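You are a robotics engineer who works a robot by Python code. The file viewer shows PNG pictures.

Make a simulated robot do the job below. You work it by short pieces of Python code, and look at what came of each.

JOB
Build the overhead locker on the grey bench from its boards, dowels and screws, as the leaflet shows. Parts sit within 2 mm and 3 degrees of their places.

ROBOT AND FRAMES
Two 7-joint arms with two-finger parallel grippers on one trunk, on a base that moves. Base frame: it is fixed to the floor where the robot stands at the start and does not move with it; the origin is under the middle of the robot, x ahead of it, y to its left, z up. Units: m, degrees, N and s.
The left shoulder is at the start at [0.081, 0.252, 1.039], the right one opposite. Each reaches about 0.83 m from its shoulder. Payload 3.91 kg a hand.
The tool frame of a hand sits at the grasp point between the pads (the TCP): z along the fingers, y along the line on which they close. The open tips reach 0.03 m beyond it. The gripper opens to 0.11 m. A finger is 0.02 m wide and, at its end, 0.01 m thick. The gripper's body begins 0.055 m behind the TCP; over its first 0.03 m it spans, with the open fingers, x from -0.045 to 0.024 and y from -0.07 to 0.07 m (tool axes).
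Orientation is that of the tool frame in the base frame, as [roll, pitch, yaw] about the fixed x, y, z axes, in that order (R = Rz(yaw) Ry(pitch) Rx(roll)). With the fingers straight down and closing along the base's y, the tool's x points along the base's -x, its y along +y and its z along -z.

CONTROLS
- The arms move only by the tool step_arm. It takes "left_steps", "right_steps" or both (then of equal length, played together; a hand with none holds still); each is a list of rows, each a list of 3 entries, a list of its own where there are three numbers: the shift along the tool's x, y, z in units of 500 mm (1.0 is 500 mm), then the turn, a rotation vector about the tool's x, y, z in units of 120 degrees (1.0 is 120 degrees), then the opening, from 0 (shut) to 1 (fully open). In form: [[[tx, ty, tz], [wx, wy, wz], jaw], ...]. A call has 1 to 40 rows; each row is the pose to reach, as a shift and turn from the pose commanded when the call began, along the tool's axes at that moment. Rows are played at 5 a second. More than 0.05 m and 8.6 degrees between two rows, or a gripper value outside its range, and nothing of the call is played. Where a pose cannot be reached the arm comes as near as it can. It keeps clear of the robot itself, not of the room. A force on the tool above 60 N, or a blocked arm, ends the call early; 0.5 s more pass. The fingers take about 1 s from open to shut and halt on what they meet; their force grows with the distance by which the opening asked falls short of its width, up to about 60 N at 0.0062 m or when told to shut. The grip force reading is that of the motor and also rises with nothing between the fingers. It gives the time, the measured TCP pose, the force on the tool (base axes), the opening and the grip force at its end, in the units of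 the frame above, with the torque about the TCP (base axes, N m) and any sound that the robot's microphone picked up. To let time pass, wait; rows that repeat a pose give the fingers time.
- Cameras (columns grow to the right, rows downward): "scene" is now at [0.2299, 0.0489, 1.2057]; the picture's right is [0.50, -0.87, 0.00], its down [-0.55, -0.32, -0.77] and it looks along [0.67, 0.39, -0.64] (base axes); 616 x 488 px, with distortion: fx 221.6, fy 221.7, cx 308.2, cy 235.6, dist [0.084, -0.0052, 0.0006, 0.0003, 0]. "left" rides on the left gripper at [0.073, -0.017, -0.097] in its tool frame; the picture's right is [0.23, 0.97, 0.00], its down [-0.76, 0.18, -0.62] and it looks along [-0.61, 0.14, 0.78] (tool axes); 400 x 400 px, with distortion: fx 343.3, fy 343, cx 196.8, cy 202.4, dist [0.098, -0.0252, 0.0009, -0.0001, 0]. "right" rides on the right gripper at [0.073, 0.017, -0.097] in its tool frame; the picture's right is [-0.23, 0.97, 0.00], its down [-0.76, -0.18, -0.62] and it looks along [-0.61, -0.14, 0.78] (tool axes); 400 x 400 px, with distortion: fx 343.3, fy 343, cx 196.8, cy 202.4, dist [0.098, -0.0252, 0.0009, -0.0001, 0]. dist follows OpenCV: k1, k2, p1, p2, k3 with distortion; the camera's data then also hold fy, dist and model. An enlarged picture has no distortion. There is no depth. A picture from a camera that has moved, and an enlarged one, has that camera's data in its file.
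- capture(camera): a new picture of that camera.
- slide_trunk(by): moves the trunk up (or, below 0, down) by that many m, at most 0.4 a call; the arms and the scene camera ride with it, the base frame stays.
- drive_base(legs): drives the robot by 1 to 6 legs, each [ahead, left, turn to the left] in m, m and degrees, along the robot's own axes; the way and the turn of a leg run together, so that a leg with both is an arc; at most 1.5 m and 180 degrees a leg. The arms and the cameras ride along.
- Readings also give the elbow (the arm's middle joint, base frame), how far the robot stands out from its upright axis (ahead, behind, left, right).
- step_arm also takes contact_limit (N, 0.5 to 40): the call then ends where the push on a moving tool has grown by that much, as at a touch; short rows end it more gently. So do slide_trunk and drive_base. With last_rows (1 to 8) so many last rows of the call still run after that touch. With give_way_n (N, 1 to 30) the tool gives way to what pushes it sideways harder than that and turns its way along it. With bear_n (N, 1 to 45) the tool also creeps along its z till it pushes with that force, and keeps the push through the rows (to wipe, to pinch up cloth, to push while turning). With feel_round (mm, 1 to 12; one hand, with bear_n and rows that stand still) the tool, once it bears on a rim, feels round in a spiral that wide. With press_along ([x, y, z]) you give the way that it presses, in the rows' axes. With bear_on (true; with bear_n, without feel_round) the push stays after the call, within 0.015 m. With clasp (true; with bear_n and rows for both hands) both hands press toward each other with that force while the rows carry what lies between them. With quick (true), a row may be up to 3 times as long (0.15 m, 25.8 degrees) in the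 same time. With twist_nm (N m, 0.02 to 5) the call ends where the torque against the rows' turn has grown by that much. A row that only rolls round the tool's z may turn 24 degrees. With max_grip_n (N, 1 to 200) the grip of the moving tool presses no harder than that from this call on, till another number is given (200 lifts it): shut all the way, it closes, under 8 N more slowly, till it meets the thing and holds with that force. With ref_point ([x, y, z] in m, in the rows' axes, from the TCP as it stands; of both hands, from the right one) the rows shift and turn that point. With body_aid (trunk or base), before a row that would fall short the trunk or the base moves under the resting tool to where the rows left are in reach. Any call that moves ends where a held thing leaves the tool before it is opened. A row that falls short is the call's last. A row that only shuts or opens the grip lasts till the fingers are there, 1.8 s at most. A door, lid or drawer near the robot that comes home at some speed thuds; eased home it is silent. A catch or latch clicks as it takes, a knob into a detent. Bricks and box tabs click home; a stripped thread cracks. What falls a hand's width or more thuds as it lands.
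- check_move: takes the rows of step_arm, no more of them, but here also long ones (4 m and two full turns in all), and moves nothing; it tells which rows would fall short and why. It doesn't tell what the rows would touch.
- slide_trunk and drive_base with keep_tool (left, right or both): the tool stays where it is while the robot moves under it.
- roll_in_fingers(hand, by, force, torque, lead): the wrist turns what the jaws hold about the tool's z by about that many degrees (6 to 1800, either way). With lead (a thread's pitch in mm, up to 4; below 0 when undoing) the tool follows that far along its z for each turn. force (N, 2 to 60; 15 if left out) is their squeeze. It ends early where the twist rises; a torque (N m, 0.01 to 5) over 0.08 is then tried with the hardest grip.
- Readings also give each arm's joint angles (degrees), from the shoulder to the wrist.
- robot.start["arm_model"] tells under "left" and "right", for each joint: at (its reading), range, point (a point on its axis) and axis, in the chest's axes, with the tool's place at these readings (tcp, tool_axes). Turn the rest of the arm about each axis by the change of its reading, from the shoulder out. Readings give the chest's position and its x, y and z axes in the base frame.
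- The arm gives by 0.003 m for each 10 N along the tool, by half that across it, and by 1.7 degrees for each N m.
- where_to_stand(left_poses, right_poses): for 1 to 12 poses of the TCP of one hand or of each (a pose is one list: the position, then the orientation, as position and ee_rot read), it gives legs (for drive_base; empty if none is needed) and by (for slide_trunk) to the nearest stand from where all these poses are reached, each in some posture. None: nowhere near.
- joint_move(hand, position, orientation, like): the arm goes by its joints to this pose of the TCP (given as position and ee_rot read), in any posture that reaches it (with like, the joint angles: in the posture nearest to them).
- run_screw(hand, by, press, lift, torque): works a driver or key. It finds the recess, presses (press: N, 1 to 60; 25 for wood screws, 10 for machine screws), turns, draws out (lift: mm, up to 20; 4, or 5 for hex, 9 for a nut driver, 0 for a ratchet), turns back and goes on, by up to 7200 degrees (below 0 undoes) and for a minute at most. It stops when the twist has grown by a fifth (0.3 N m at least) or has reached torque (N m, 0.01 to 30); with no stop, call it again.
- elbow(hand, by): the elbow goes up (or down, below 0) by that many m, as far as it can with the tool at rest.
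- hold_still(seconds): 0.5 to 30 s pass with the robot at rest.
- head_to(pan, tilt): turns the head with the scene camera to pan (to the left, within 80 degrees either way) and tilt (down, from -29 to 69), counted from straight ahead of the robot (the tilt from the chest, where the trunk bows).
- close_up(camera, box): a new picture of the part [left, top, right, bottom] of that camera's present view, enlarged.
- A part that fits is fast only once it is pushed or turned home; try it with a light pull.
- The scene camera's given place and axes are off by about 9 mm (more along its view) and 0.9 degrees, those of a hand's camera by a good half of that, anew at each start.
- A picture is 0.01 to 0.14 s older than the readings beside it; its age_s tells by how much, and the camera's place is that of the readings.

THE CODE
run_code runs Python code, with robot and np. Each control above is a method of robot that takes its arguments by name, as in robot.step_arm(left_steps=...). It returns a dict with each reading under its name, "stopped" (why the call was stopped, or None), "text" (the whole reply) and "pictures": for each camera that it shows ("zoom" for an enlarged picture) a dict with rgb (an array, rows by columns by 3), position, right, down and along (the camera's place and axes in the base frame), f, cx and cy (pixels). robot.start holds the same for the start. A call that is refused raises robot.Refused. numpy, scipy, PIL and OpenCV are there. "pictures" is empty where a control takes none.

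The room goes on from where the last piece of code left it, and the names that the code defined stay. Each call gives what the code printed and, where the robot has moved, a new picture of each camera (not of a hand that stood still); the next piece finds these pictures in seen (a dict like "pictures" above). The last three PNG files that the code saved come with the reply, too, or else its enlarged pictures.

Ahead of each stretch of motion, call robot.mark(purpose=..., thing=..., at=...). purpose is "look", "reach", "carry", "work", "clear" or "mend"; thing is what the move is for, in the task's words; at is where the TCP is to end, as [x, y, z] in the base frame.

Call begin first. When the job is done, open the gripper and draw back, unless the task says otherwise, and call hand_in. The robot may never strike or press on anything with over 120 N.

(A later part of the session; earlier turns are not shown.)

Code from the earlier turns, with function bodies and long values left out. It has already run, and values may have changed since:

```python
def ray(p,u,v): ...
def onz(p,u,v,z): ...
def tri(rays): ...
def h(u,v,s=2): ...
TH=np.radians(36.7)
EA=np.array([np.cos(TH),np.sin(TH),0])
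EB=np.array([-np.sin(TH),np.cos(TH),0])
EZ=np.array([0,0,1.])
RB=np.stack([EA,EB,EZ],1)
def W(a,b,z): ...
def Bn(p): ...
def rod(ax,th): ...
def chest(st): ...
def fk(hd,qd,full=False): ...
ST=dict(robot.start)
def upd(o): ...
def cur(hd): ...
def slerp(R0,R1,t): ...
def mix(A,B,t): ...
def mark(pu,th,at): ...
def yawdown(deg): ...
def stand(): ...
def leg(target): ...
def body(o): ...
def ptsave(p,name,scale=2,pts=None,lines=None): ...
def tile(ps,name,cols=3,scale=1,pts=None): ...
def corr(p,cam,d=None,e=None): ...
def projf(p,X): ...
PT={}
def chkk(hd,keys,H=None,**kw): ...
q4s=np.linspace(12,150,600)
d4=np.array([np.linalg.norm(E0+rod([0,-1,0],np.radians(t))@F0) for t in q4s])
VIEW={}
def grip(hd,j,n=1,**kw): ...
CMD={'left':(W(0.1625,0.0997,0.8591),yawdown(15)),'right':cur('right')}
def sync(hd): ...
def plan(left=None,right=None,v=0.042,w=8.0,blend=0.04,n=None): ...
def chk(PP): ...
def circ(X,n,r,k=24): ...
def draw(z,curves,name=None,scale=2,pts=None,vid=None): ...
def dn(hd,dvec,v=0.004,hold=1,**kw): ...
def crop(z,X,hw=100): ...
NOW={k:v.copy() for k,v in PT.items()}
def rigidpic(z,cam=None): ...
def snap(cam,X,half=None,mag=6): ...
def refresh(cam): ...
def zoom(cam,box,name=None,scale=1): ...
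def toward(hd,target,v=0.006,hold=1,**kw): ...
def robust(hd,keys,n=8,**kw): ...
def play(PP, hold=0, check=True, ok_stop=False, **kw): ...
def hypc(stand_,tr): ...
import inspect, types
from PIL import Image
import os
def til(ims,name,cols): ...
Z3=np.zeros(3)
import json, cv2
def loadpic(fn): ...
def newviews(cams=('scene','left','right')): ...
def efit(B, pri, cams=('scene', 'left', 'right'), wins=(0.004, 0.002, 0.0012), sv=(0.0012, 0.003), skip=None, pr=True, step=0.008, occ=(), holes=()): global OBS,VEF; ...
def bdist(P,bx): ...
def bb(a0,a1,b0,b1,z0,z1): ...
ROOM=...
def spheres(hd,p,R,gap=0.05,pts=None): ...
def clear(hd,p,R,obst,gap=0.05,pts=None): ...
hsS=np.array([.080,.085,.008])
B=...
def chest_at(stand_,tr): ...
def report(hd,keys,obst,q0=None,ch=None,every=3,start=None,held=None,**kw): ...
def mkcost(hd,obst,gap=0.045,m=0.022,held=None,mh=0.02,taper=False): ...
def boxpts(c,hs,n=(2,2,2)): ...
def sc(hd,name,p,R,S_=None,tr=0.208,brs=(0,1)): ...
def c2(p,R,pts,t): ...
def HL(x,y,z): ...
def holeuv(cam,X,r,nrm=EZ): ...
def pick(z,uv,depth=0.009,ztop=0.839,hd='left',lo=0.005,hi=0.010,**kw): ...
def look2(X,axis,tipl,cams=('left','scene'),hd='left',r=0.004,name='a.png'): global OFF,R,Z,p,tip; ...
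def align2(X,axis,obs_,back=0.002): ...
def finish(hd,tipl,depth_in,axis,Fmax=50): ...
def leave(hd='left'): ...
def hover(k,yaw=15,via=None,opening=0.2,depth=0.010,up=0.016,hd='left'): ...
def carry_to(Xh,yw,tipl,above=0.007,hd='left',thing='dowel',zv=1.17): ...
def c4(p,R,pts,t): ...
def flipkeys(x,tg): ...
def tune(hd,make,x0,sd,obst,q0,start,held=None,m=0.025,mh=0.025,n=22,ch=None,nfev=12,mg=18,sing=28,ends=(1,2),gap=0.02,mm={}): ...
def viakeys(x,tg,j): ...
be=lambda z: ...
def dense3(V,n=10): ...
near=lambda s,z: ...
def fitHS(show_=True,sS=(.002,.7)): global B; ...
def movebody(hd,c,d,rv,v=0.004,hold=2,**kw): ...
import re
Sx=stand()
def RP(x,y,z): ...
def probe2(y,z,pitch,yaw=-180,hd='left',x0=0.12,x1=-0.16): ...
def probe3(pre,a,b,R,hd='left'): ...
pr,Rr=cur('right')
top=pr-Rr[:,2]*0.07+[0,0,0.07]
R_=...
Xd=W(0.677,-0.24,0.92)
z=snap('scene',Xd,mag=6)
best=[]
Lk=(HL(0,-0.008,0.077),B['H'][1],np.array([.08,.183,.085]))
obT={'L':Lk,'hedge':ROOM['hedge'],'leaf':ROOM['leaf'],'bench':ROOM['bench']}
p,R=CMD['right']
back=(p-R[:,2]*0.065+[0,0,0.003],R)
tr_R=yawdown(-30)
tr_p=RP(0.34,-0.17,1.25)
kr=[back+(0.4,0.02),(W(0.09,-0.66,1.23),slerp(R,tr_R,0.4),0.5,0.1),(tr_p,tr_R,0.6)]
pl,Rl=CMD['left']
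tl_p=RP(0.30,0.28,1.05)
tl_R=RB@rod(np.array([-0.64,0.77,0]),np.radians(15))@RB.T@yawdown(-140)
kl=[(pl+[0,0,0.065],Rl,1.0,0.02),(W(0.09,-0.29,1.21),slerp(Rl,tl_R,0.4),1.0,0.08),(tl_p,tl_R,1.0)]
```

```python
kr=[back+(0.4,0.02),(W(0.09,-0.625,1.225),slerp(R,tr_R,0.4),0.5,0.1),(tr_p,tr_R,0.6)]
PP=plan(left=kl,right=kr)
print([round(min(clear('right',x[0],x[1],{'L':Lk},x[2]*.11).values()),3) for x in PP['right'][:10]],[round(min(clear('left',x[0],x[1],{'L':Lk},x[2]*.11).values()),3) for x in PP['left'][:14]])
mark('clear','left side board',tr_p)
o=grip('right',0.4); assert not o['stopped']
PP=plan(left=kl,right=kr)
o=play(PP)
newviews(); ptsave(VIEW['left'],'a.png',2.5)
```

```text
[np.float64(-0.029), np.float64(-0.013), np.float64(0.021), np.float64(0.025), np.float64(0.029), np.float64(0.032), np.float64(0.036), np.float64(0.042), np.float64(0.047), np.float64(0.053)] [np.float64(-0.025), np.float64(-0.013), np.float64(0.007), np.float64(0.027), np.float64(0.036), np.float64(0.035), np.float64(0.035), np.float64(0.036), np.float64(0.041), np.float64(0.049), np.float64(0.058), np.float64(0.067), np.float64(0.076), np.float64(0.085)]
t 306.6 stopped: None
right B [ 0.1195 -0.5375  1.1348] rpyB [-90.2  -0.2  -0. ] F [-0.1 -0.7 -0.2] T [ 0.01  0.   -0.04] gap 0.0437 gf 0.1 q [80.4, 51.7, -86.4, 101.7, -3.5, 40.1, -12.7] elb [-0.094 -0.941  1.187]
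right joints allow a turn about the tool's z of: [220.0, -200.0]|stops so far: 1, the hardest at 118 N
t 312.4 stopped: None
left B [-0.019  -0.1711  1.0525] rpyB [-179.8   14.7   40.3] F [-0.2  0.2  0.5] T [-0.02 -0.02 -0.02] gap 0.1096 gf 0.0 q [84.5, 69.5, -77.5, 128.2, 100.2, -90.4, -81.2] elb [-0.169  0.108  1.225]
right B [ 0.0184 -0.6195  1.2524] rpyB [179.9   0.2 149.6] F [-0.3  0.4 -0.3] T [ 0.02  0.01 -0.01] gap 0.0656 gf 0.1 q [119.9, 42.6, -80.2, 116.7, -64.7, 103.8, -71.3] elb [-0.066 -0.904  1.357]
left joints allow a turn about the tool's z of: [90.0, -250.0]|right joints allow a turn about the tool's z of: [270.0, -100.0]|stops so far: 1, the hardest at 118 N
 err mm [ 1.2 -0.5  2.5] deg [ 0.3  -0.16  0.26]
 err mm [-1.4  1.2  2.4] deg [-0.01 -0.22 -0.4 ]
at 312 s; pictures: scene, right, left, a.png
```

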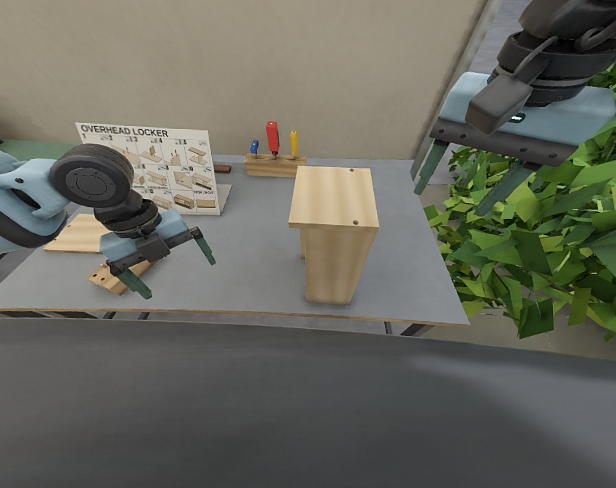

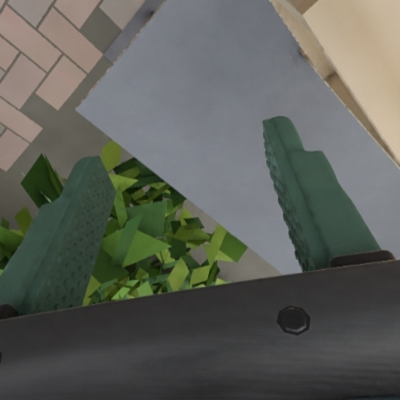

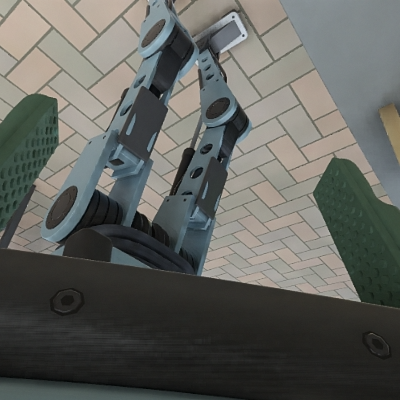

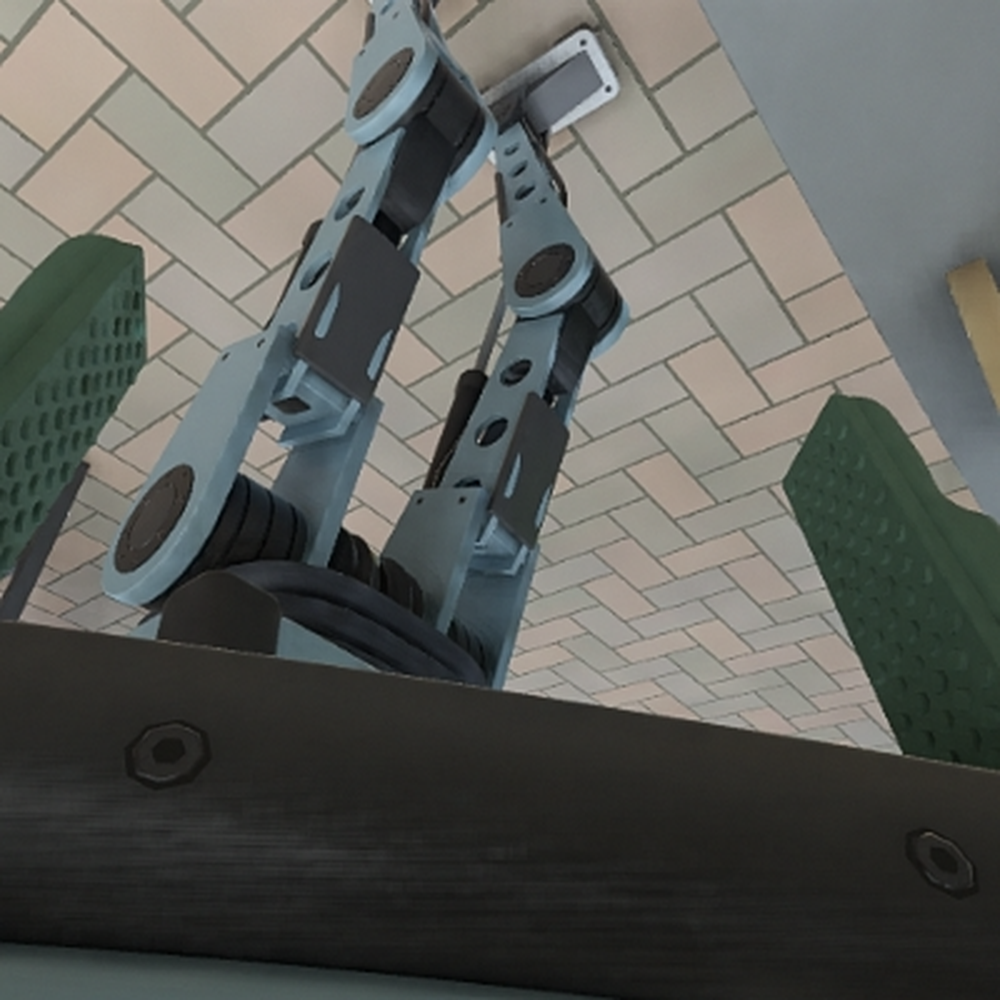

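```python
q=corr(rigidpic(VIEW['left'],'left'),'left'); Sx=stand(); Rs_=RB@rod(EZ,np.radians(Sx[2])); O0=W(Sx[0],Sx[1],0)
def RFr(X): return Rs_.T@(X-O0)
def mir(ul,ur,s=2.5):
    o1,r1=ray(q,*h(*ul,s)); o2,r2=ray(q,*h(*ur,s)); M=np.array([1,-1,1.])
    X,e=tri([(RFr(o1),Rs_.T@r1),(RFr(o2)*M,(Rs_.T@r2)*M)]); return X.round(3),round(max(e),4)
print('cover lower outer',mir((355,215),(570,428))); print('cover lower inner',mir((420,268),(533,392)))
print('cover upper outer',mir((297,352),(532,548))); print('cover upper inner',mir((368,402),(494,515)))
print('hip plate front corner outer',mir((293,325),(540,547))); print('hip plate inner',mir((382,403),(487,490)))
print('knee front outer',mir((430,75),(630,315)))
z=zoom('left',[20,100,240,300],'a.png',2.5)
```

```text
cover lower outer (array([0.035, 0.138, 0.584]), np.float64(0.0024))
cover lower inner (array([0.04 , 0.077, 0.587]), np.float64(0.002))
cover upper outer (array([0.001, 0.134, 0.707]), np.float64(0.0001))
cover upper inner (array([0.008, 0.075, 0.71 ]), np.float64(0.0021))
hip plate front corner outer (array([0.004, 0.146, 0.697]), np.float64(0.0035))
hip plate inner (array([0.008, 0.061, 0.696]), np.float64(0.0008))
knee front outer (array([0.097, 0.143, 0.465]), np.float64(0.0042))
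at 312 s; pictures: a.png
```

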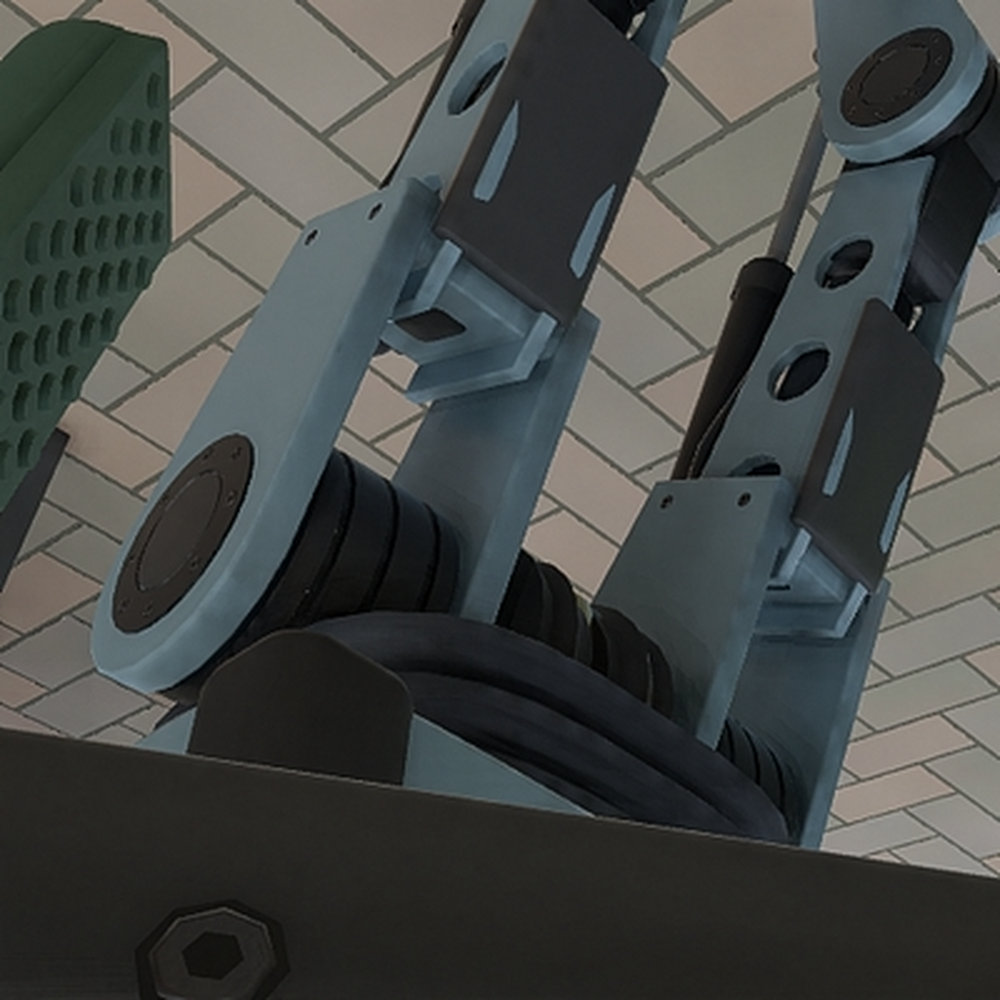

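```python
def legs_to(targets):
    x,y,hd0=ST['robot x, y, heading']; keep=ST['robot x, y, heading']; L=[]
    for t in targets:
        L.append(leg(t)); P=W(t[0],t[1],0); ST['robot x, y, heading']=[P[0],P[1],t[2]+np.degrees(TH)]
    ST['robot x, y, heading']=keep; return L
def basepath(targets,n=12):
    a,b,h_=stand(); out=[]
    for f,l,t in legs_to(targets):
        for i in range(n*10):
            hm=np.radians(h_+t/n/20); a+=(f*np.cos(hm)-l*np.sin(hm))/n/10; b+=(f*np.sin(hm)+l*np.cos(hm))/n/10; h_+=t/n/10
            if i%10==9: out.append((a,b,h_))
    return out
BODY=np.array([[x,y,z] for y in np.linspace(-1,1,7) for x,y,z in[(-0.006,y*0.15,0.755),(0.005,y*.15,0.70),(0.0,y*.155,0.83),(0.08,y*.15,0.95),(0.13,y*.17,1.05),(0.165,y*.17,1.14)]]+[[x,s*0.17,z] for x in(-.25,-.1,0,0.08) for s in(-1,1) for z in(1.0,1.14)])
def driveclear(targets,obst,extra={}):
    S0=stand(); R0=RB@rod(EZ,np.radians(S0[2])); O_=W(S0[0],S0[1],0); sets={'body':(BODY,np.zeros(len(BODY)))}
    cp,cR=chest(ST)
    for hd in CMD:
        pts=cp+fk(hd,ST[hd+'_joint angles'],True)[2]@cR.T; P,r=spheres(hd,*cur(hd),ST[hd+'_finger_gap'],pts); sets[hd]=((P-O_)@R0,r)
    for k,P in extra.items(): sets[k]=((P-O_)@R0,np.zeros(len(P)))
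    best={}
    for a,b,h_ in basepath(targets):
        R1=RB@rod(EZ,np.radians(h_))
        for s,(P,r) in sets.items():
            X=W(a,b,0)+P@R1.T
            for k,bx in obst.items():
                v=(bdist(X,bx)-r).min()
                if v<best.get((s,k),(9,))[0]: best[s,k]=(round(float(v),3),np.round([a,b,h_],2).tolist())
    print({k:v for k,v in best.items() if v[0]<0.09})
def drive2(targets,**kw):
    L=legs_to(targets); o=upd(robot.drive_base(legs=L,**kw)); print('legs',np.round(L,3).tolist(),o['stopped']); body(o)
    for hd in CMD: sync(hd)
    if o['stopped']: raise RuntimeError(o['stopped'])
    return o
ROOM['bench']=bb(-0.006,0.78,-0.89,0.5,0.753,0.779)
obT={'L':Lk,'hedge':ROOM['hedge'],'leaf':ROOM['leaf'],'bench':ROOM['bench'],'block':ROOM['block']}
Fs=(-0.146,-0.09,55); via=(-0.28,-0.23,32)
driveclear([via,Fs],obT); driveclear([Fs],obT)
chF=chest_at(np.array(Fs),0.208); HF=hypc(np.array(Fs),0.208)
gD=W(0.677,-0.24,0.965)
S0=stand(); R0=RB@rod(EZ,np.radians(S0[2])); R1=RB@rod(EZ,np.radians(Fs[2])); p,R=CMD['right']; stF=(W(Fs[0],Fs[1],0)+R1@R0.T@(p-W(S0[0],S0[1],0)),R1@R0.T@R,0.6); print(Bn(stF[0]))
kd=[(W(0.50,-0.12,1.15),yawdown(10),0.6,0.1),(gD+[0,0,0.10],yawdown(0),0.6,0.04),(gD,yawdown(0),0.6)]
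report('right',kd,dict(obT,tools=ROOM['tools']),ch=chF,start=stF); print(chkk('right',kd,HF))
```

```text
{('body', 'bench'): (0.021, [-0.15, -0.09, 55.0]), ('right', 'L'): (0.065, [-0.21, -0.17, 43.5]), ('right', 'hedge'): (0.039, [-0.31, -0.43, 2.85])}
{('body', 'L'): (0.021, [-0.21, -0.32, 23.03]), ('body', 'bench'): (0.021, [-0.15, -0.09, 55.0]), ('right', 'L'): (0.043, [-0.16, -0.19, 41.3]), ('right', 'hedge'): (0.044, [-0.29, -0.43, 4.77])}
[0.1889 0.0898 1.25  ]
   0 [119, 44, -80, 117, -65, 104, -72] elb [0.38, -0.15, 1.35] tcp [0.2, 0.09, 1.25] 
   3 [116, 61, -81, 121, -69, 106, -82] elb [0.39, -0.24, 1.32] tcp [0.28, 0.03, 1.22] 
   6 [113, 77, -83, 117, -77, 107, -99] elb [0.38, -0.33, 1.28] tcp [0.38, -0.04, 1.19] 
   9 [110, 87, -86, 105, -85, 105, -117] elb [0.36, -0.38, 1.27] tcp [0.47, -0.1, 1.16] 
   12 [106, 89, -89, 86, -90, 99, -134] elb [0.36, -0.39, 1.26] tcp [0.57, -0.17, 1.12] 
   15 [102, 82, -93, 56, -90, 91, -152] elb [0.38, -0.35, 1.26] tcp [0.66, -0.23, 1.07] 
   18 [88, 76, -97, 42, -79, 76, -159] elb [0.39, -0.32, 1.23] tcp [0.68, -0.24, 0.97] 
   19 [86, 75, -97, 42, -78, 75, -160] elb [0.39, -0.32, 1.23] tcp [0.68, -0.24, 0.96] 
rows 20 margin 8.0 maxstep 12.0 maxerr 0.0 {'leaf': (0.053, 9), 'tools': (-0.033, 17)}
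every row is in reach
at 312 s; pictures: scene
```

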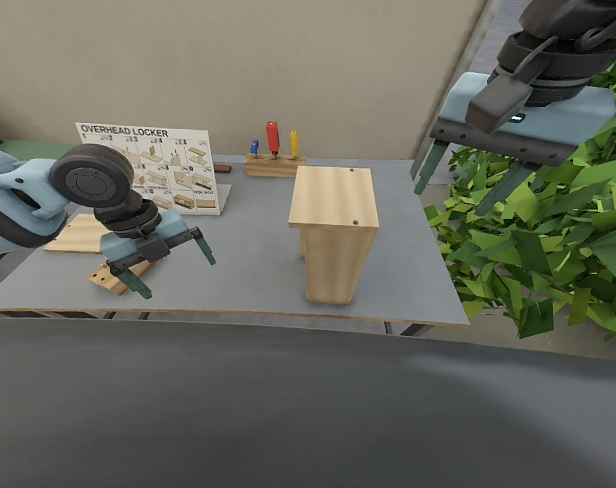

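```python
mark('reach','driver',stF[0])
o=drive2([via,Fs]); print(stand())
pre=gD+[0,0,0.085]
kd=[(W(0.50,-0.12,1.17),yawdown(10),0.65,0.1),(pre+[0,0,0.03]-EA*0.02,yawdown(0),0.7,0.03),(pre,yawdown(0),0.7)]
report('right',kd,dict(obT,tools=ROOM['tools']),every=0)
mark('reach','driver',gD)
o=play(plan(right=kd),hold=1)
```

```text
legs [[0.101, 0.203, 31.8], [0.195, 0.009, 23.0]] None
stand [-0.1449 -0.087  55.3   ] trunk [-0.508, 0.006] chestB [-0.1501 -0.0956  1.2581] pitch 8.7 out [0.396, 0.28, 0.623, 0.523] head [3.1, 52.1]
[-0.1449 -0.087  55.3   ]
rows 18 margin 6.0 maxstep 12.0 maxerr 0.0 {'tools': (0.015, 17)}
t 320.4 stopped: None
right B [ 0.6786 -0.2402  1.0481] rpyB [-179.7    0.1 -179.9] F [ 0.5 -0.4 -0.3] T [ 0.03  0.04 -0.03] gap 0.0771 gf 0.0 q [100.3, 79.5, -95.4, 46.8, -87.3, 87.1, -157.6] elb [ 0.384 -0.328  1.254]
right joints allow a turn about the tool's z of: [330.0, -10.0]|stops so far: 1, the hardest at 118 N
 err mm [ 1.6 -0.2 -1.9] deg [-0.3 -0.1  0.1]
at 320 s; pictures: scene, right, left
```

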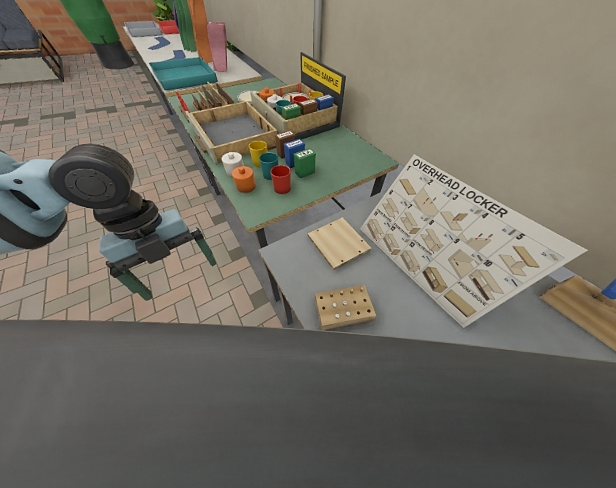

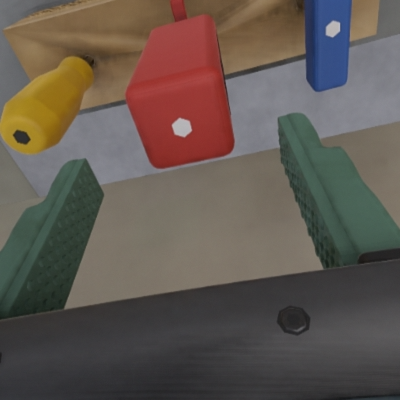

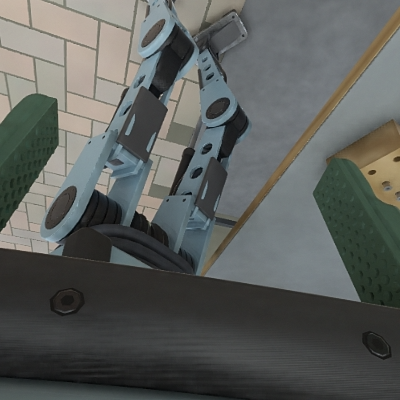

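```python
newviews(('right',))
Xt=W(0.677,-0.24,1.003); rays_=[]; ims=[]
def whiteblob(im,uv,R=40):
    x0,y0=int(max(0,uv[0]-R)),int(max(0,uv[1]-R)); P=im[y0:int(uv[1]+R),x0:int(uv[0]+R)].astype(float); m=(P.min(-1)>130)&(P.max(-1)-P.min(-1)<45)
    red=(P[...,0]>P[...,1]+50); from scipy.ndimage import binary_fill_holes; m&=binary_fill_holes(red)
    if m.sum()<6: return None
    yy,xx=np.nonzero(m); return np.array([xx.mean()+x0,yy.mean()+y0])
for fn in sorted(os.listdir('pics')):
    if not fn.endswith('zoom.json'): continue
    d=json.load(open('pics/'+fn)); 
    if 'position' not in d or d['position'][2]<1.19 or Image.open('pics/'+fn[:-4]+'png').width!=616: continue
    d=loadpic(fn); q=corr(d,'scene'); dep=(Xt-q['position'])@q['along']; uv=projf(q,Xt)[0]
    if dep<0.1 or not(25<uv[0]<590 and 25<uv[1]<460): continue
    m=whiteblob(d['rgb'],uv)
    if m is not None: rays_.append(ray(q,*m)); print(fn,Bn(q['position']).round(2),round(d['f']),(m-uv).round(1))
z=rigidpic(snap('right',Xt,mag=2.5),'right'); q=corr(z,'right'); m=whiteblob(z['rgb'],projf(q,Xt)[0],90); rh=ray(q,*m)
X,e=tri(rays_+[rh]*len(rays_)); print(Bn(X),np.round(e,4)); XtD=X
ptsave(z,'a.png',2.5,[m])
```

```text
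026_zoom.json [-0.12 -0.24  1.33] 1020 [0.1 0.2]
564_zoom.json [ 0.06 -0.46  1.32] 908 [-4.2  0.8]
[ 0.67   -0.2397  1.0058] [0.0004 0.0002 0.0001 0.0001]
at 320 s; pictures: a.png
```

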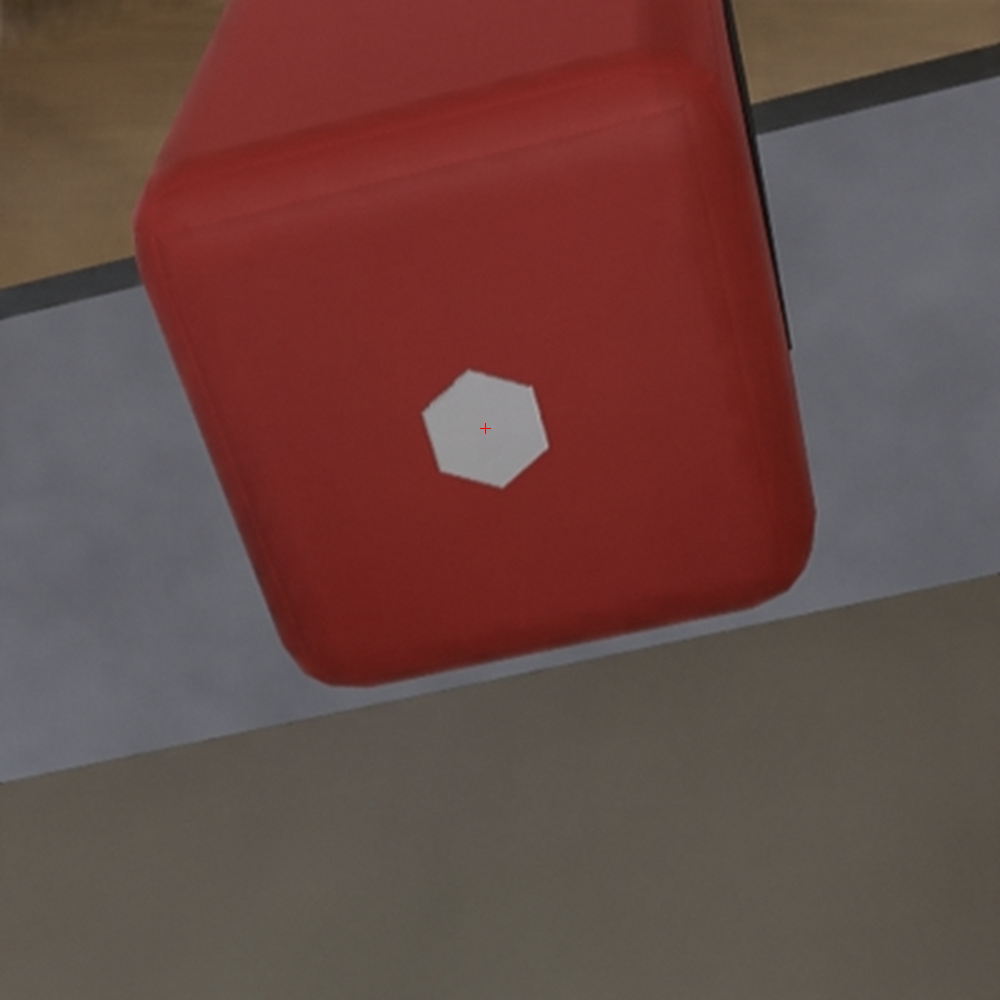

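```python
d1=loadpic('026_zoom.json'); d2=loadpic('1309_zoom.json'); d3=loadpic('008_zoom.json')
def cr_(d,u,v,R=30): return {'rgb':d['rgb'][v-R:v+R,u-R:u+R]}
tile([cr_(d1,379,265),cr_(d2,318,335),cr_(d3,153,172)],'a.png',3,8)
Xh_,e=tri([ray(corr(d1,'scene'),379.5,264.5),ray(corr(d2,'scene'),317.8,334.5),ray(corr(d3,'scene'),153,172)]); print(Bn(Xh_),e)
q=corr(z,'right'); P_=[Bn(onz(q,*h(u,v,2.5),1.0058)) for u,v in((160,238),(687,105),(790,560),(315,660))]; print(np.round(P_,4))
print(np.degrees(np.arctan2(P_[1][0]-P_[0][0],P_[1][1]-P_[0][1])))
S_=[Bn(onz(q,*h(u,v,2.5),1.0025)) for u,v in((145,280),(275,625),(380,685),(760,605),(812,490),(745,130))]; print(np.round(S_,4))
```

```text
[ 0.6695 -0.2393  0.8501] [np.float64(0.0012959657006719684), np.float64(0.0007854419476145157), np.float64(0.0005306553370348679)]
[[ 0.6523 -0.2568  1.0058]
 [ 0.6516 -0.2217  1.0058]
 [ 0.6849 -0.2209  1.0058]
 [ 0.6853 -0.2566  1.0058]]
-1.0497545062146931
[[ 0.6559 -0.2598  1.0025]
 [ 0.6836 -0.2596  1.0025]
 [ 0.6904 -0.2534  1.0025]
 [ 0.6901 -0.2237  1.0025]
 [ 0.6815 -0.2184  1.0025]
 [ 0.6551 -0.2185  1.0025]]
at 320 s; pictures: a.png
```

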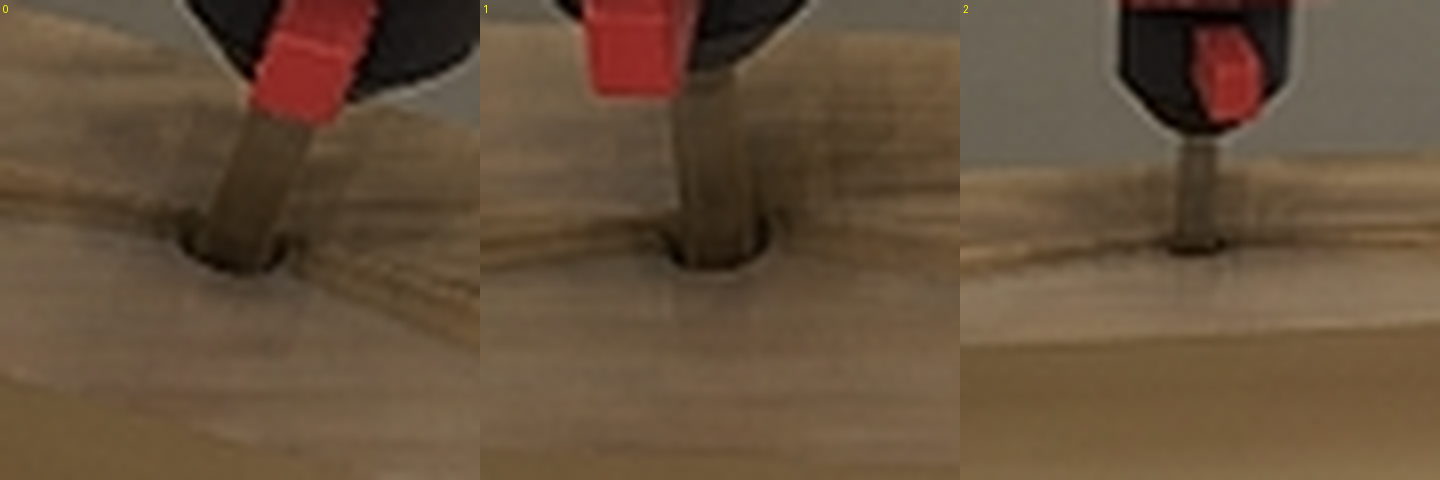

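```python
gD=W(0.6697,-0.2394,1.0058-0.047); RD=yawdown(0.5); err=cur('right')[0]-CMD['right'][0]
o=play(plan(right=[(gD+[0,0,0.078]-err*0.5,RD,0.6,0.005),(gD+[0,0,0.008]-err*0.3,RD,0.56)],v=0.025),hold=1)
o=toward('right',gD,v=0.006,hold=2)
newviews(('right',)); ptsave(VIEW['right'],'a.png',2)
```

```text
t 322.4 stopped: None
right B [ 0.6708 -0.2381  0.968 ] rpyB [-179.8    0.1 -179.4] F [ 0.   0.4 -0.4] T [0.01 0.   0.01] gap 0.0621 gf 0.1 q [88.2, 78.5, -97.7, 47.1, -79.2, 75.3, -158.0] elb [ 0.383 -0.325  1.231]
right joints allow a turn about the tool's z of: [330.0, -10.0]|stops so far: 1, the hardest at 118 N
 err mm [1.5 1.2 0.6] deg [-0.2 -0.1  0.1]
t 323.4 stopped: None
right B [ 0.6694 -0.2403  0.959 ] rpyB [-179.8    0.  -179.4] F [-0.2  0.5  0.2] T [-0.03  0.03  0.01] gap 0.0621 gf 0.1 q [86.8, 78.3, -97.9, 46.9, -78.2, 73.9, -158.2] elb [ 0.388 -0.325  1.229]
right joints allow a turn about the tool's z of: [330.0, -10.0]|stops so far: 1, the hardest at 118 N
 err mm [1.2 0.3 0.8] deg [-0.2 -0.   0.1]
   left over [ 0.3  0.9 -0.2]
at 323 s; pictures: scene, right, a.png
```

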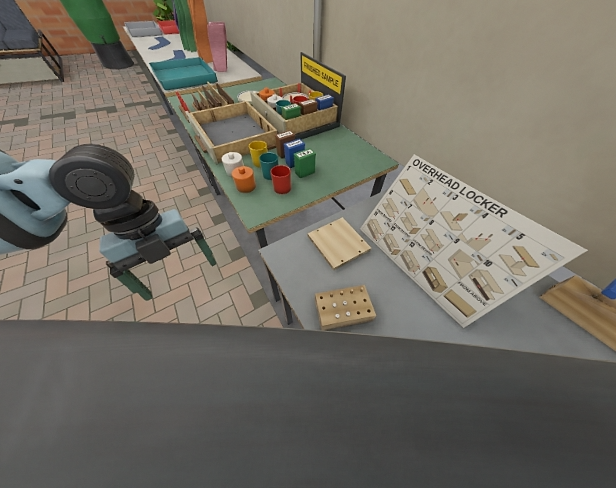

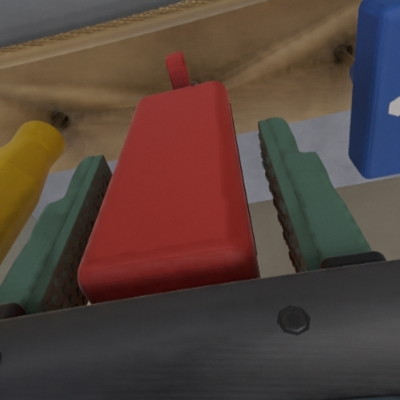

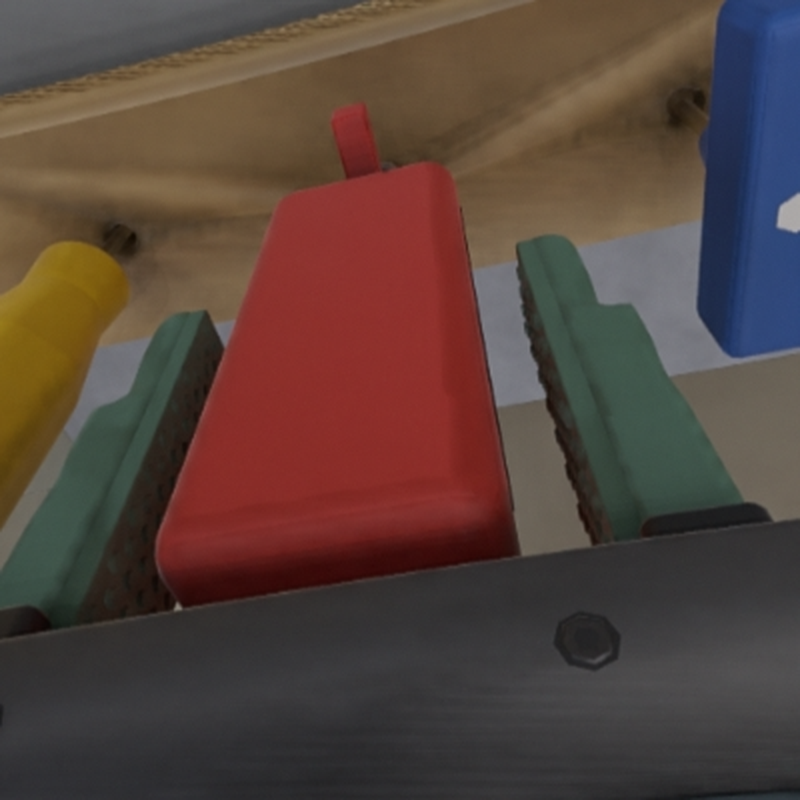

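```python
o=grip('right',0,max_grip_n=200); assert 0.036<o['right_finger_gap']<0.046
RACKPOSE=cur('right'); RACKSTAND=stand().copy(); imD0=robot.capture(camera='right')['pictures']['right']['rgb']
mark('carry','driver',RACKPOSE[0]+[0,0,0.09])
o=dn('right',[0,0,0.09],v=0.015,hold=1)
newviews(('right',)); Image.fromarray(np.hstack([imD0,VIEW['right']['rgb']])).resize((1600,800)).save('a.png')
```

```text
t 324.4 stopped: None
right B [ 0.6693 -0.2401  0.9591] rpyB [ 179.4    0.1 -179.2] F [ 0.7  2.1 -0.3] T [ 0.2  -0.02 -0.01] gap 0.0416 gf 59.7 q [86.6, 78.7, -97.6, 47.1, -77.5, 73.5, -158.6] elb [ 0.383 -0.327  1.228]
right joints allow a turn about the tool's z of: [330.0, -10.0]|stops so far: 1, the hardest at 118 N
t 327.1 stopped: None
right B [ 0.6703 -0.2398  1.048 ] rpyB [-179.9    0.  -179.3] F [ 0.  -0.1 -2.7] T [0.02 0.03 0.02] gap 0.0416 gf 60.1 q [97.7, 82.2, -91.4, 52.2, -88.6, 87.6, -155.3] elb [ 0.378 -0.345  1.251]
right joints allow a turn about the tool's z of: [320.0, -10.0]|stops so far: 1, the hardest at 118 N
 err mm [ 2.1  0.8 -0.2] deg [-0.1 -0.   0.2]
at 327 s; pictures: scene, right, a.png
```

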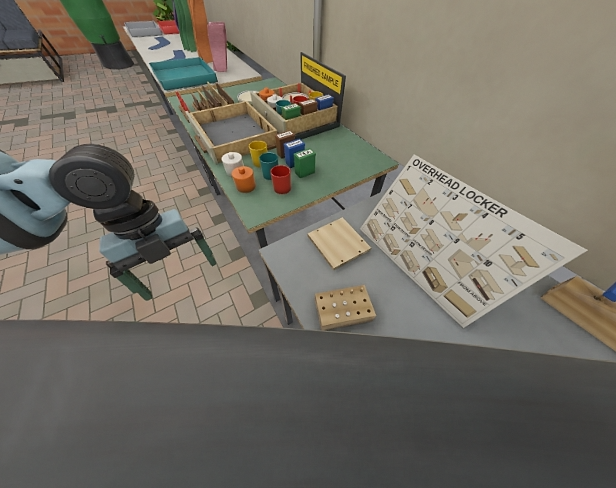

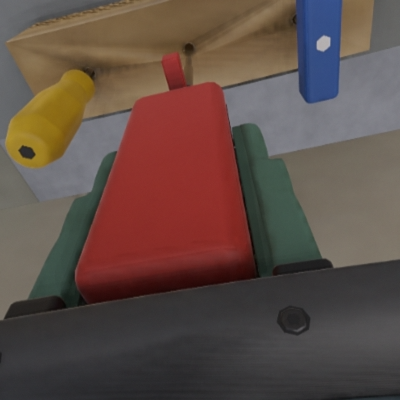

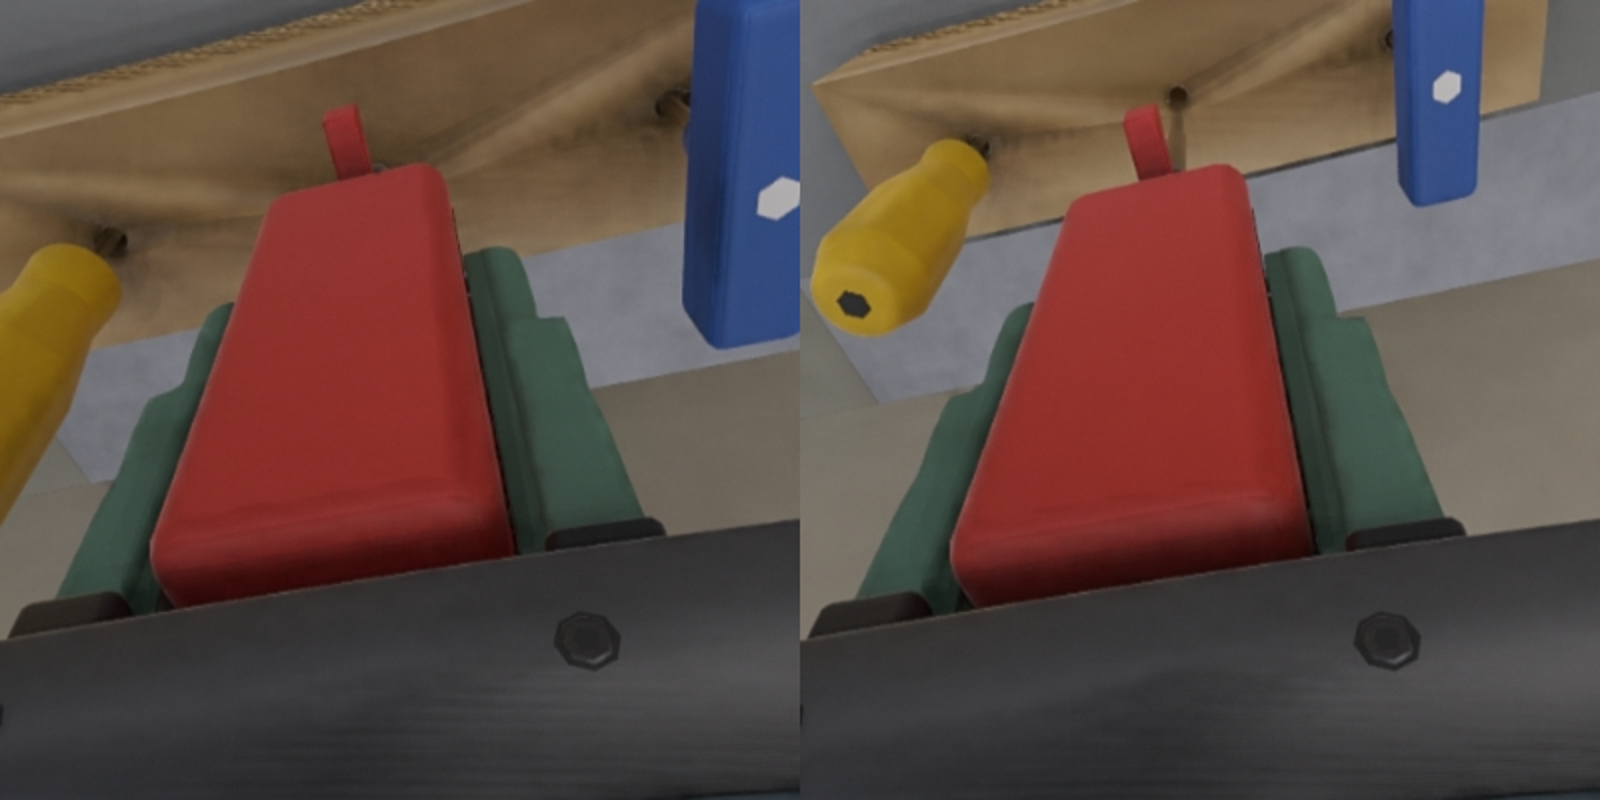

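```python
p,R=cur('right'); z=rigidpic(snap('right',p+R[:,2]*0.15,mag=6),'right'); cv=[np.array([p+R[:,2]*t for t in(0.10,0.2)])]+[circ(p+R[:,2]*t,R[:,2],0.002) for t in(0.15,0.16,0.17)]; draw(z,cv,'a.png',2)
heldD=np.array([[x,y,z_] for x in(-.021,.021) for y in(-.021,.021) for z_ in(0.0,0.04,0.08)]+[[0,0,z_] for z_ in(0.11,0.14,0.175)]+[[0.035,0,0.09]])
S0=stand(); R0=RB@rod(EZ,np.radians(S0[2])); cp_=W(S0[0],S0[1],0)+R0@[0.34,-0.24,1.385]
kc=[(W(0.60,-0.24,1.17),CMD['right'][1],0,0.08),(W(0.42,-0.13,1.34),CMD['right'][1],0,0.1),(cp_,CMD['right'][1],0)]
report('right',kc,dict(obT,tools=bb(0.62,0.72,-0.17,-0.13,0.84,0.915),yel=bb(0.65,0.69,-0.345,-0.305,0.84,0.965)),held=heldD); print(robust('right',kc,n=3))
```

```text
0 [99, 84, -91, 55, -89, 89, -154] elb [0.38, -0.35, 1.25] tcp [0.66, -0.24, 1.06] 
   3 [108, 91, -84, 73, -95, 104, -143] elb [0.36, -0.39, 1.26] tcp [0.61, -0.24, 1.14] 
   6 [48, 97, -16, 90, -85, 113, -128] elb [0.34, -0.41, 1.29] tcp [0.54, -0.2, 1.23] 
   9 [25, 108, 10, 99, -67, 112, -112] elb [0.33, -0.4, 1.37] tcp [0.46, -0.15, 1.3] 
   12 [13, 123, 23, 104, -50, 104, -101] elb [0.3, -0.37, 1.45] tcp [0.37, -0.08, 1.35] 
   15 [3, 139, 33, 103, -38, 95, -92] elb [0.27, -0.3, 1.51] tcp [0.29, 0.0, 1.37] 
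   18 [-3, 147, 41, 99, -33, 94, -86] elb [0.25, -0.25, 1.53] tcp [0.25, 0.06, 1.38] 
rows 19 margin 0.0 maxstep 46.0 maxerr 0.2 {'held-yel': (0.045, 0)}
3
at 327 s; pictures: scene, a.png
```

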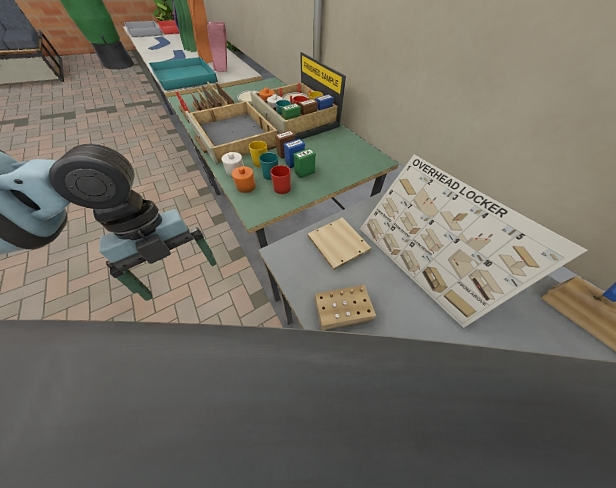

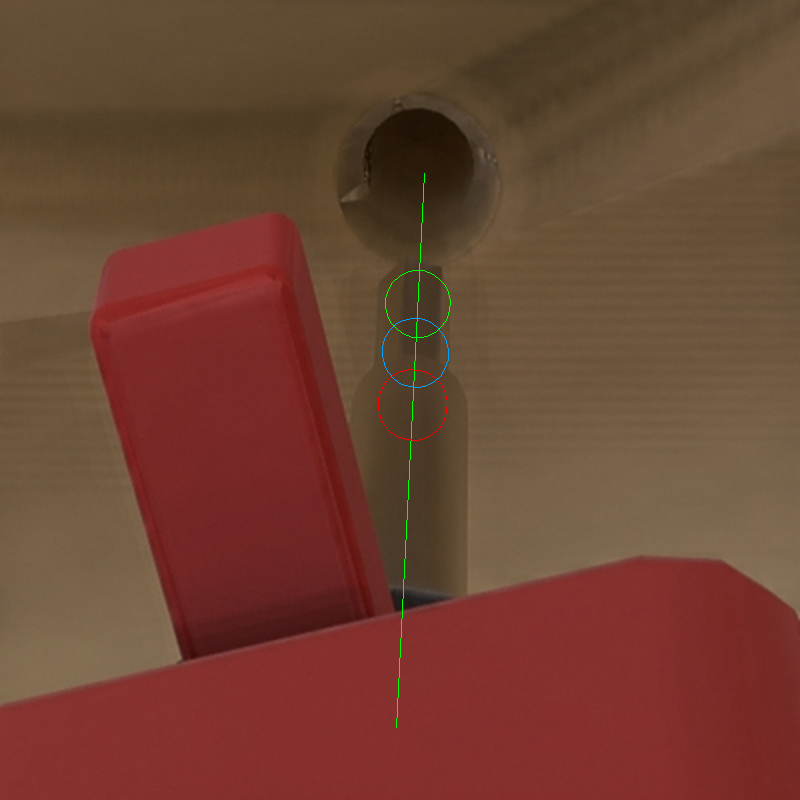

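```python
src=inspect.getsource(tune).replace("return np.concatenate([np.ravel(v) for v in r])","r.append(np.maximum(0,Q[:,1]-80)*0.08)\n        return np.concatenate([np.ravel(v) for v in r])"); exec(src)
obD=dict(obT,blue=bb(0.62,0.72,-0.17,-0.13,0.84,0.915),yel=bb(0.65,0.69,-0.345,-0.305,0.84,0.965)); obD.pop('hedge'); obD.pop('bench'); obD.pop('block')
R_=CMD['right'][1]
def mkc(x): return [(W(*x[:3]),R_,0,0.08),(W(*x[3:6]),R_,0,0.1),(cp_,R_,0)]
cp_=W(S0[0],S0[1],0)+R0@[0.37,-0.22,1.375]
xc=tune('right',mkc,[0.62,-0.16,1.17,0.48,-0.02,1.32],[.03]*6,obD,np.array(ST['right_joint angles']),CMD['right']+(0,),heldD,m=0.03,mh=0.04,mg=10); print(xc.round(3))
kc=mkc(xc); report('right',kc,obD,held=heldD,every=2); print(robust('right',kc,n=4))
```

```text
cost 1.031
[ 0.638 -0.166  1.157  0.459 -0.015  1.325]
   0 [98, 83, -91, 54, -89, 89, -154] elb [0.38, -0.35, 1.25] tcp [0.67, -0.24, 1.05] 
   2 [104, 82, -88, 60, -93, 97, -147] elb [0.38, -0.34, 1.26] tcp [0.65, -0.2, 1.11] 
   4 [110, 80, -85, 67, -95, 106, -138] elb [0.38, -0.33, 1.27] tcp [0.62, -0.16, 1.16] 
   6 [115, 78, -82, 76, -92, 113, -127] elb [0.39, -0.32, 1.28] tcp [0.58, -0.11, 1.21] 
   8 [134, 73, -99, 82, -83, 115, -115] elb [0.38, -0.31, 1.32] tcp [0.53, -0.07, 1.26] 
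   10 [144, 67, -108, 86, -74, 115, -105] elb [0.38, -0.29, 1.36] tcp [0.47, -0.03, 1.3] 
   12 [145, 60, -106, 91, -67, 115, -93] elb [0.37, -0.27, 1.38] tcp [0.41, 0.01, 1.33] 
   14 [146, 53, -104, 94, -59, 112, -81] elb [0.36, -0.24, 1.41] tcp [0.34, 0.04, 1.35] 
   16 [147, 45, -102, 96, -53, 109, -71] elb [0.34, -0.2, 1.44] tcp [0.27, 0.08, 1.37] 
   18 [148, 41, -101, 95, -51, 108, -68] elb [0.33, -0.18, 1.45] tcp [0.25, 0.09, 1.38] 
rows 19 margin 0.0 maxstep 11.0 maxerr 0.0 {'held-leaf': (0.058, 10), 'held-blue': (0.035, 2), 'held-yel': (0.049, 0)}
4
at 327 s; pictures: scene
```

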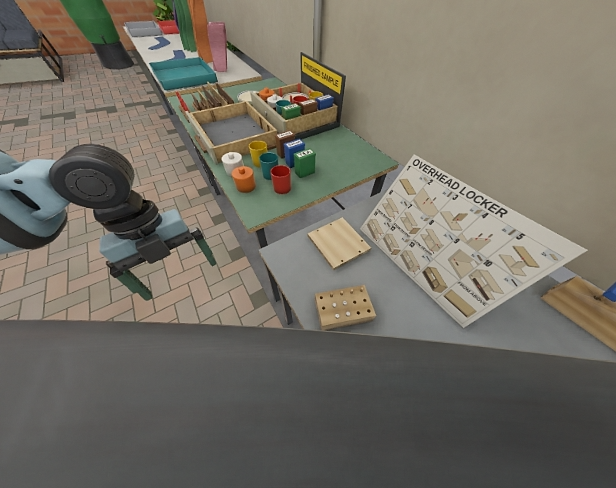

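```python
mark('carry','driver',cp_)
o=play(plan(right=kc))
Sw2=(-0.255,-0.45,0); via2=(-0.27,-0.24,32)
p,R=cur('right'); driveclear([via2,Sw2],obT,{'driver':p+heldD@R.T})
```

```text
t 331.8 stopped: None
right B [0.2444 0.0933 1.3751] rpyB [-179.9    0.  -179.3] F [-0.1  1.1 -2.2] T [ 0.01 -0.01 -0.03] gap 0.0416 gf 59.8 q [147.3, 40.6, -102.7, 95.1, -51.1, 106.8, -69.2] elb [ 0.33  -0.184  1.458]
right joints allow a turn about the tool's z of: [250.0, -110.0]|stops so far: 1, the hardest at 118 N
 err mm [-2.3  1.2  0.1] deg [-0.1 -0.   0.2]
{('body', 'L'): (0.07, [-0.26, -0.29, 24.0]), ('body', 'bench'): (0.03, [-0.15, -0.1, 53.36]), ('right', 'L'): (0.063, [-0.2, -0.17, 43.65]), ('driver', 'L'): (0.056, [-0.25, -0.33, 18.67])}
at 332 s; pictures: scene, right
```

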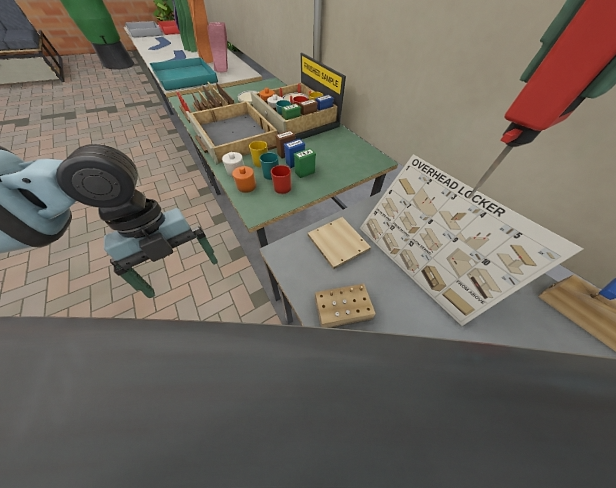

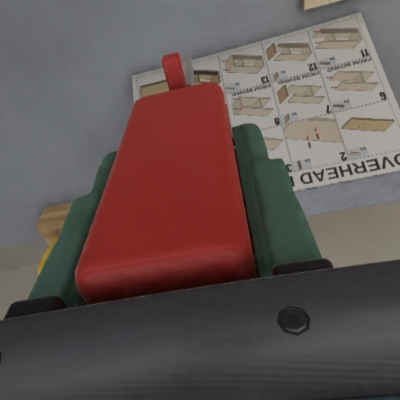

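```python
newviews(); p,R=cur('right')
za=snap('scene',p+R[:,2]*0.115,mag=3.5); zb=snap('scene',PT['S11'],mag=6); 
cl_=np.mean([NOW[k] for k in('lFL','lFR','lNL','lNR')],0)-[0,0,.008]; e_=NOW['lFL']+NOW['lFR']-NOW['lNL']-NOW['lNR']
B['L2']=(cl_,RB@rod(EZ,np.arctan2(e_@EB,e_@EA)),[(Z3,hsS)]); B['L2']=efit({'L2':B['L2']},{'L2':([.003,.003,.0005],[.05,.05,1])},cams=('scene',))['L2']
tile([draw(za,[np.array([p+R[:,2]*t for t in(0.16,0.17)])],None,1.5),draw(zb,[],None,1.5,pts=np.array([PT[k] for k in('S11','S12','S21','S22','D01','D02','D03','D04')]))],'a.png',2)
VF=dict(VIEW['scene'])
mark('carry','driver',W(0.115,-0.67,1.375))
o=drive2([via2,Sw2]); print(stand())
```

```text
L2 moved [ 0.8 -2.3  0. ] [ 0.02  0.   -0.08] -> [0.2466 0.3517 0.7873] [ 0.02  0.   -0.03] sd [1.9  1.76 0.49]
n {'scene': 129} med res mm 0.187 grow -0.42 {'scene': ([-0.1, 0.4, -0.1], [-0.19, 0.02, 0.06])}
legs [[-0.198, -0.025, -23.3], [-0.044, -0.209, -32.0]] None
stand [-0.2602 -0.4467  0.1   ] trunk [-0.51, 0.004] chestB [-0.2715 -0.4519  1.2602] pitch 8.0 out [0.429, 0.28, 0.621, 0.521] head [3.0, 52.1]
[-0.2602 -0.4467  0.1   ]
at 336 s; pictures: scene, right, left, a.png
```

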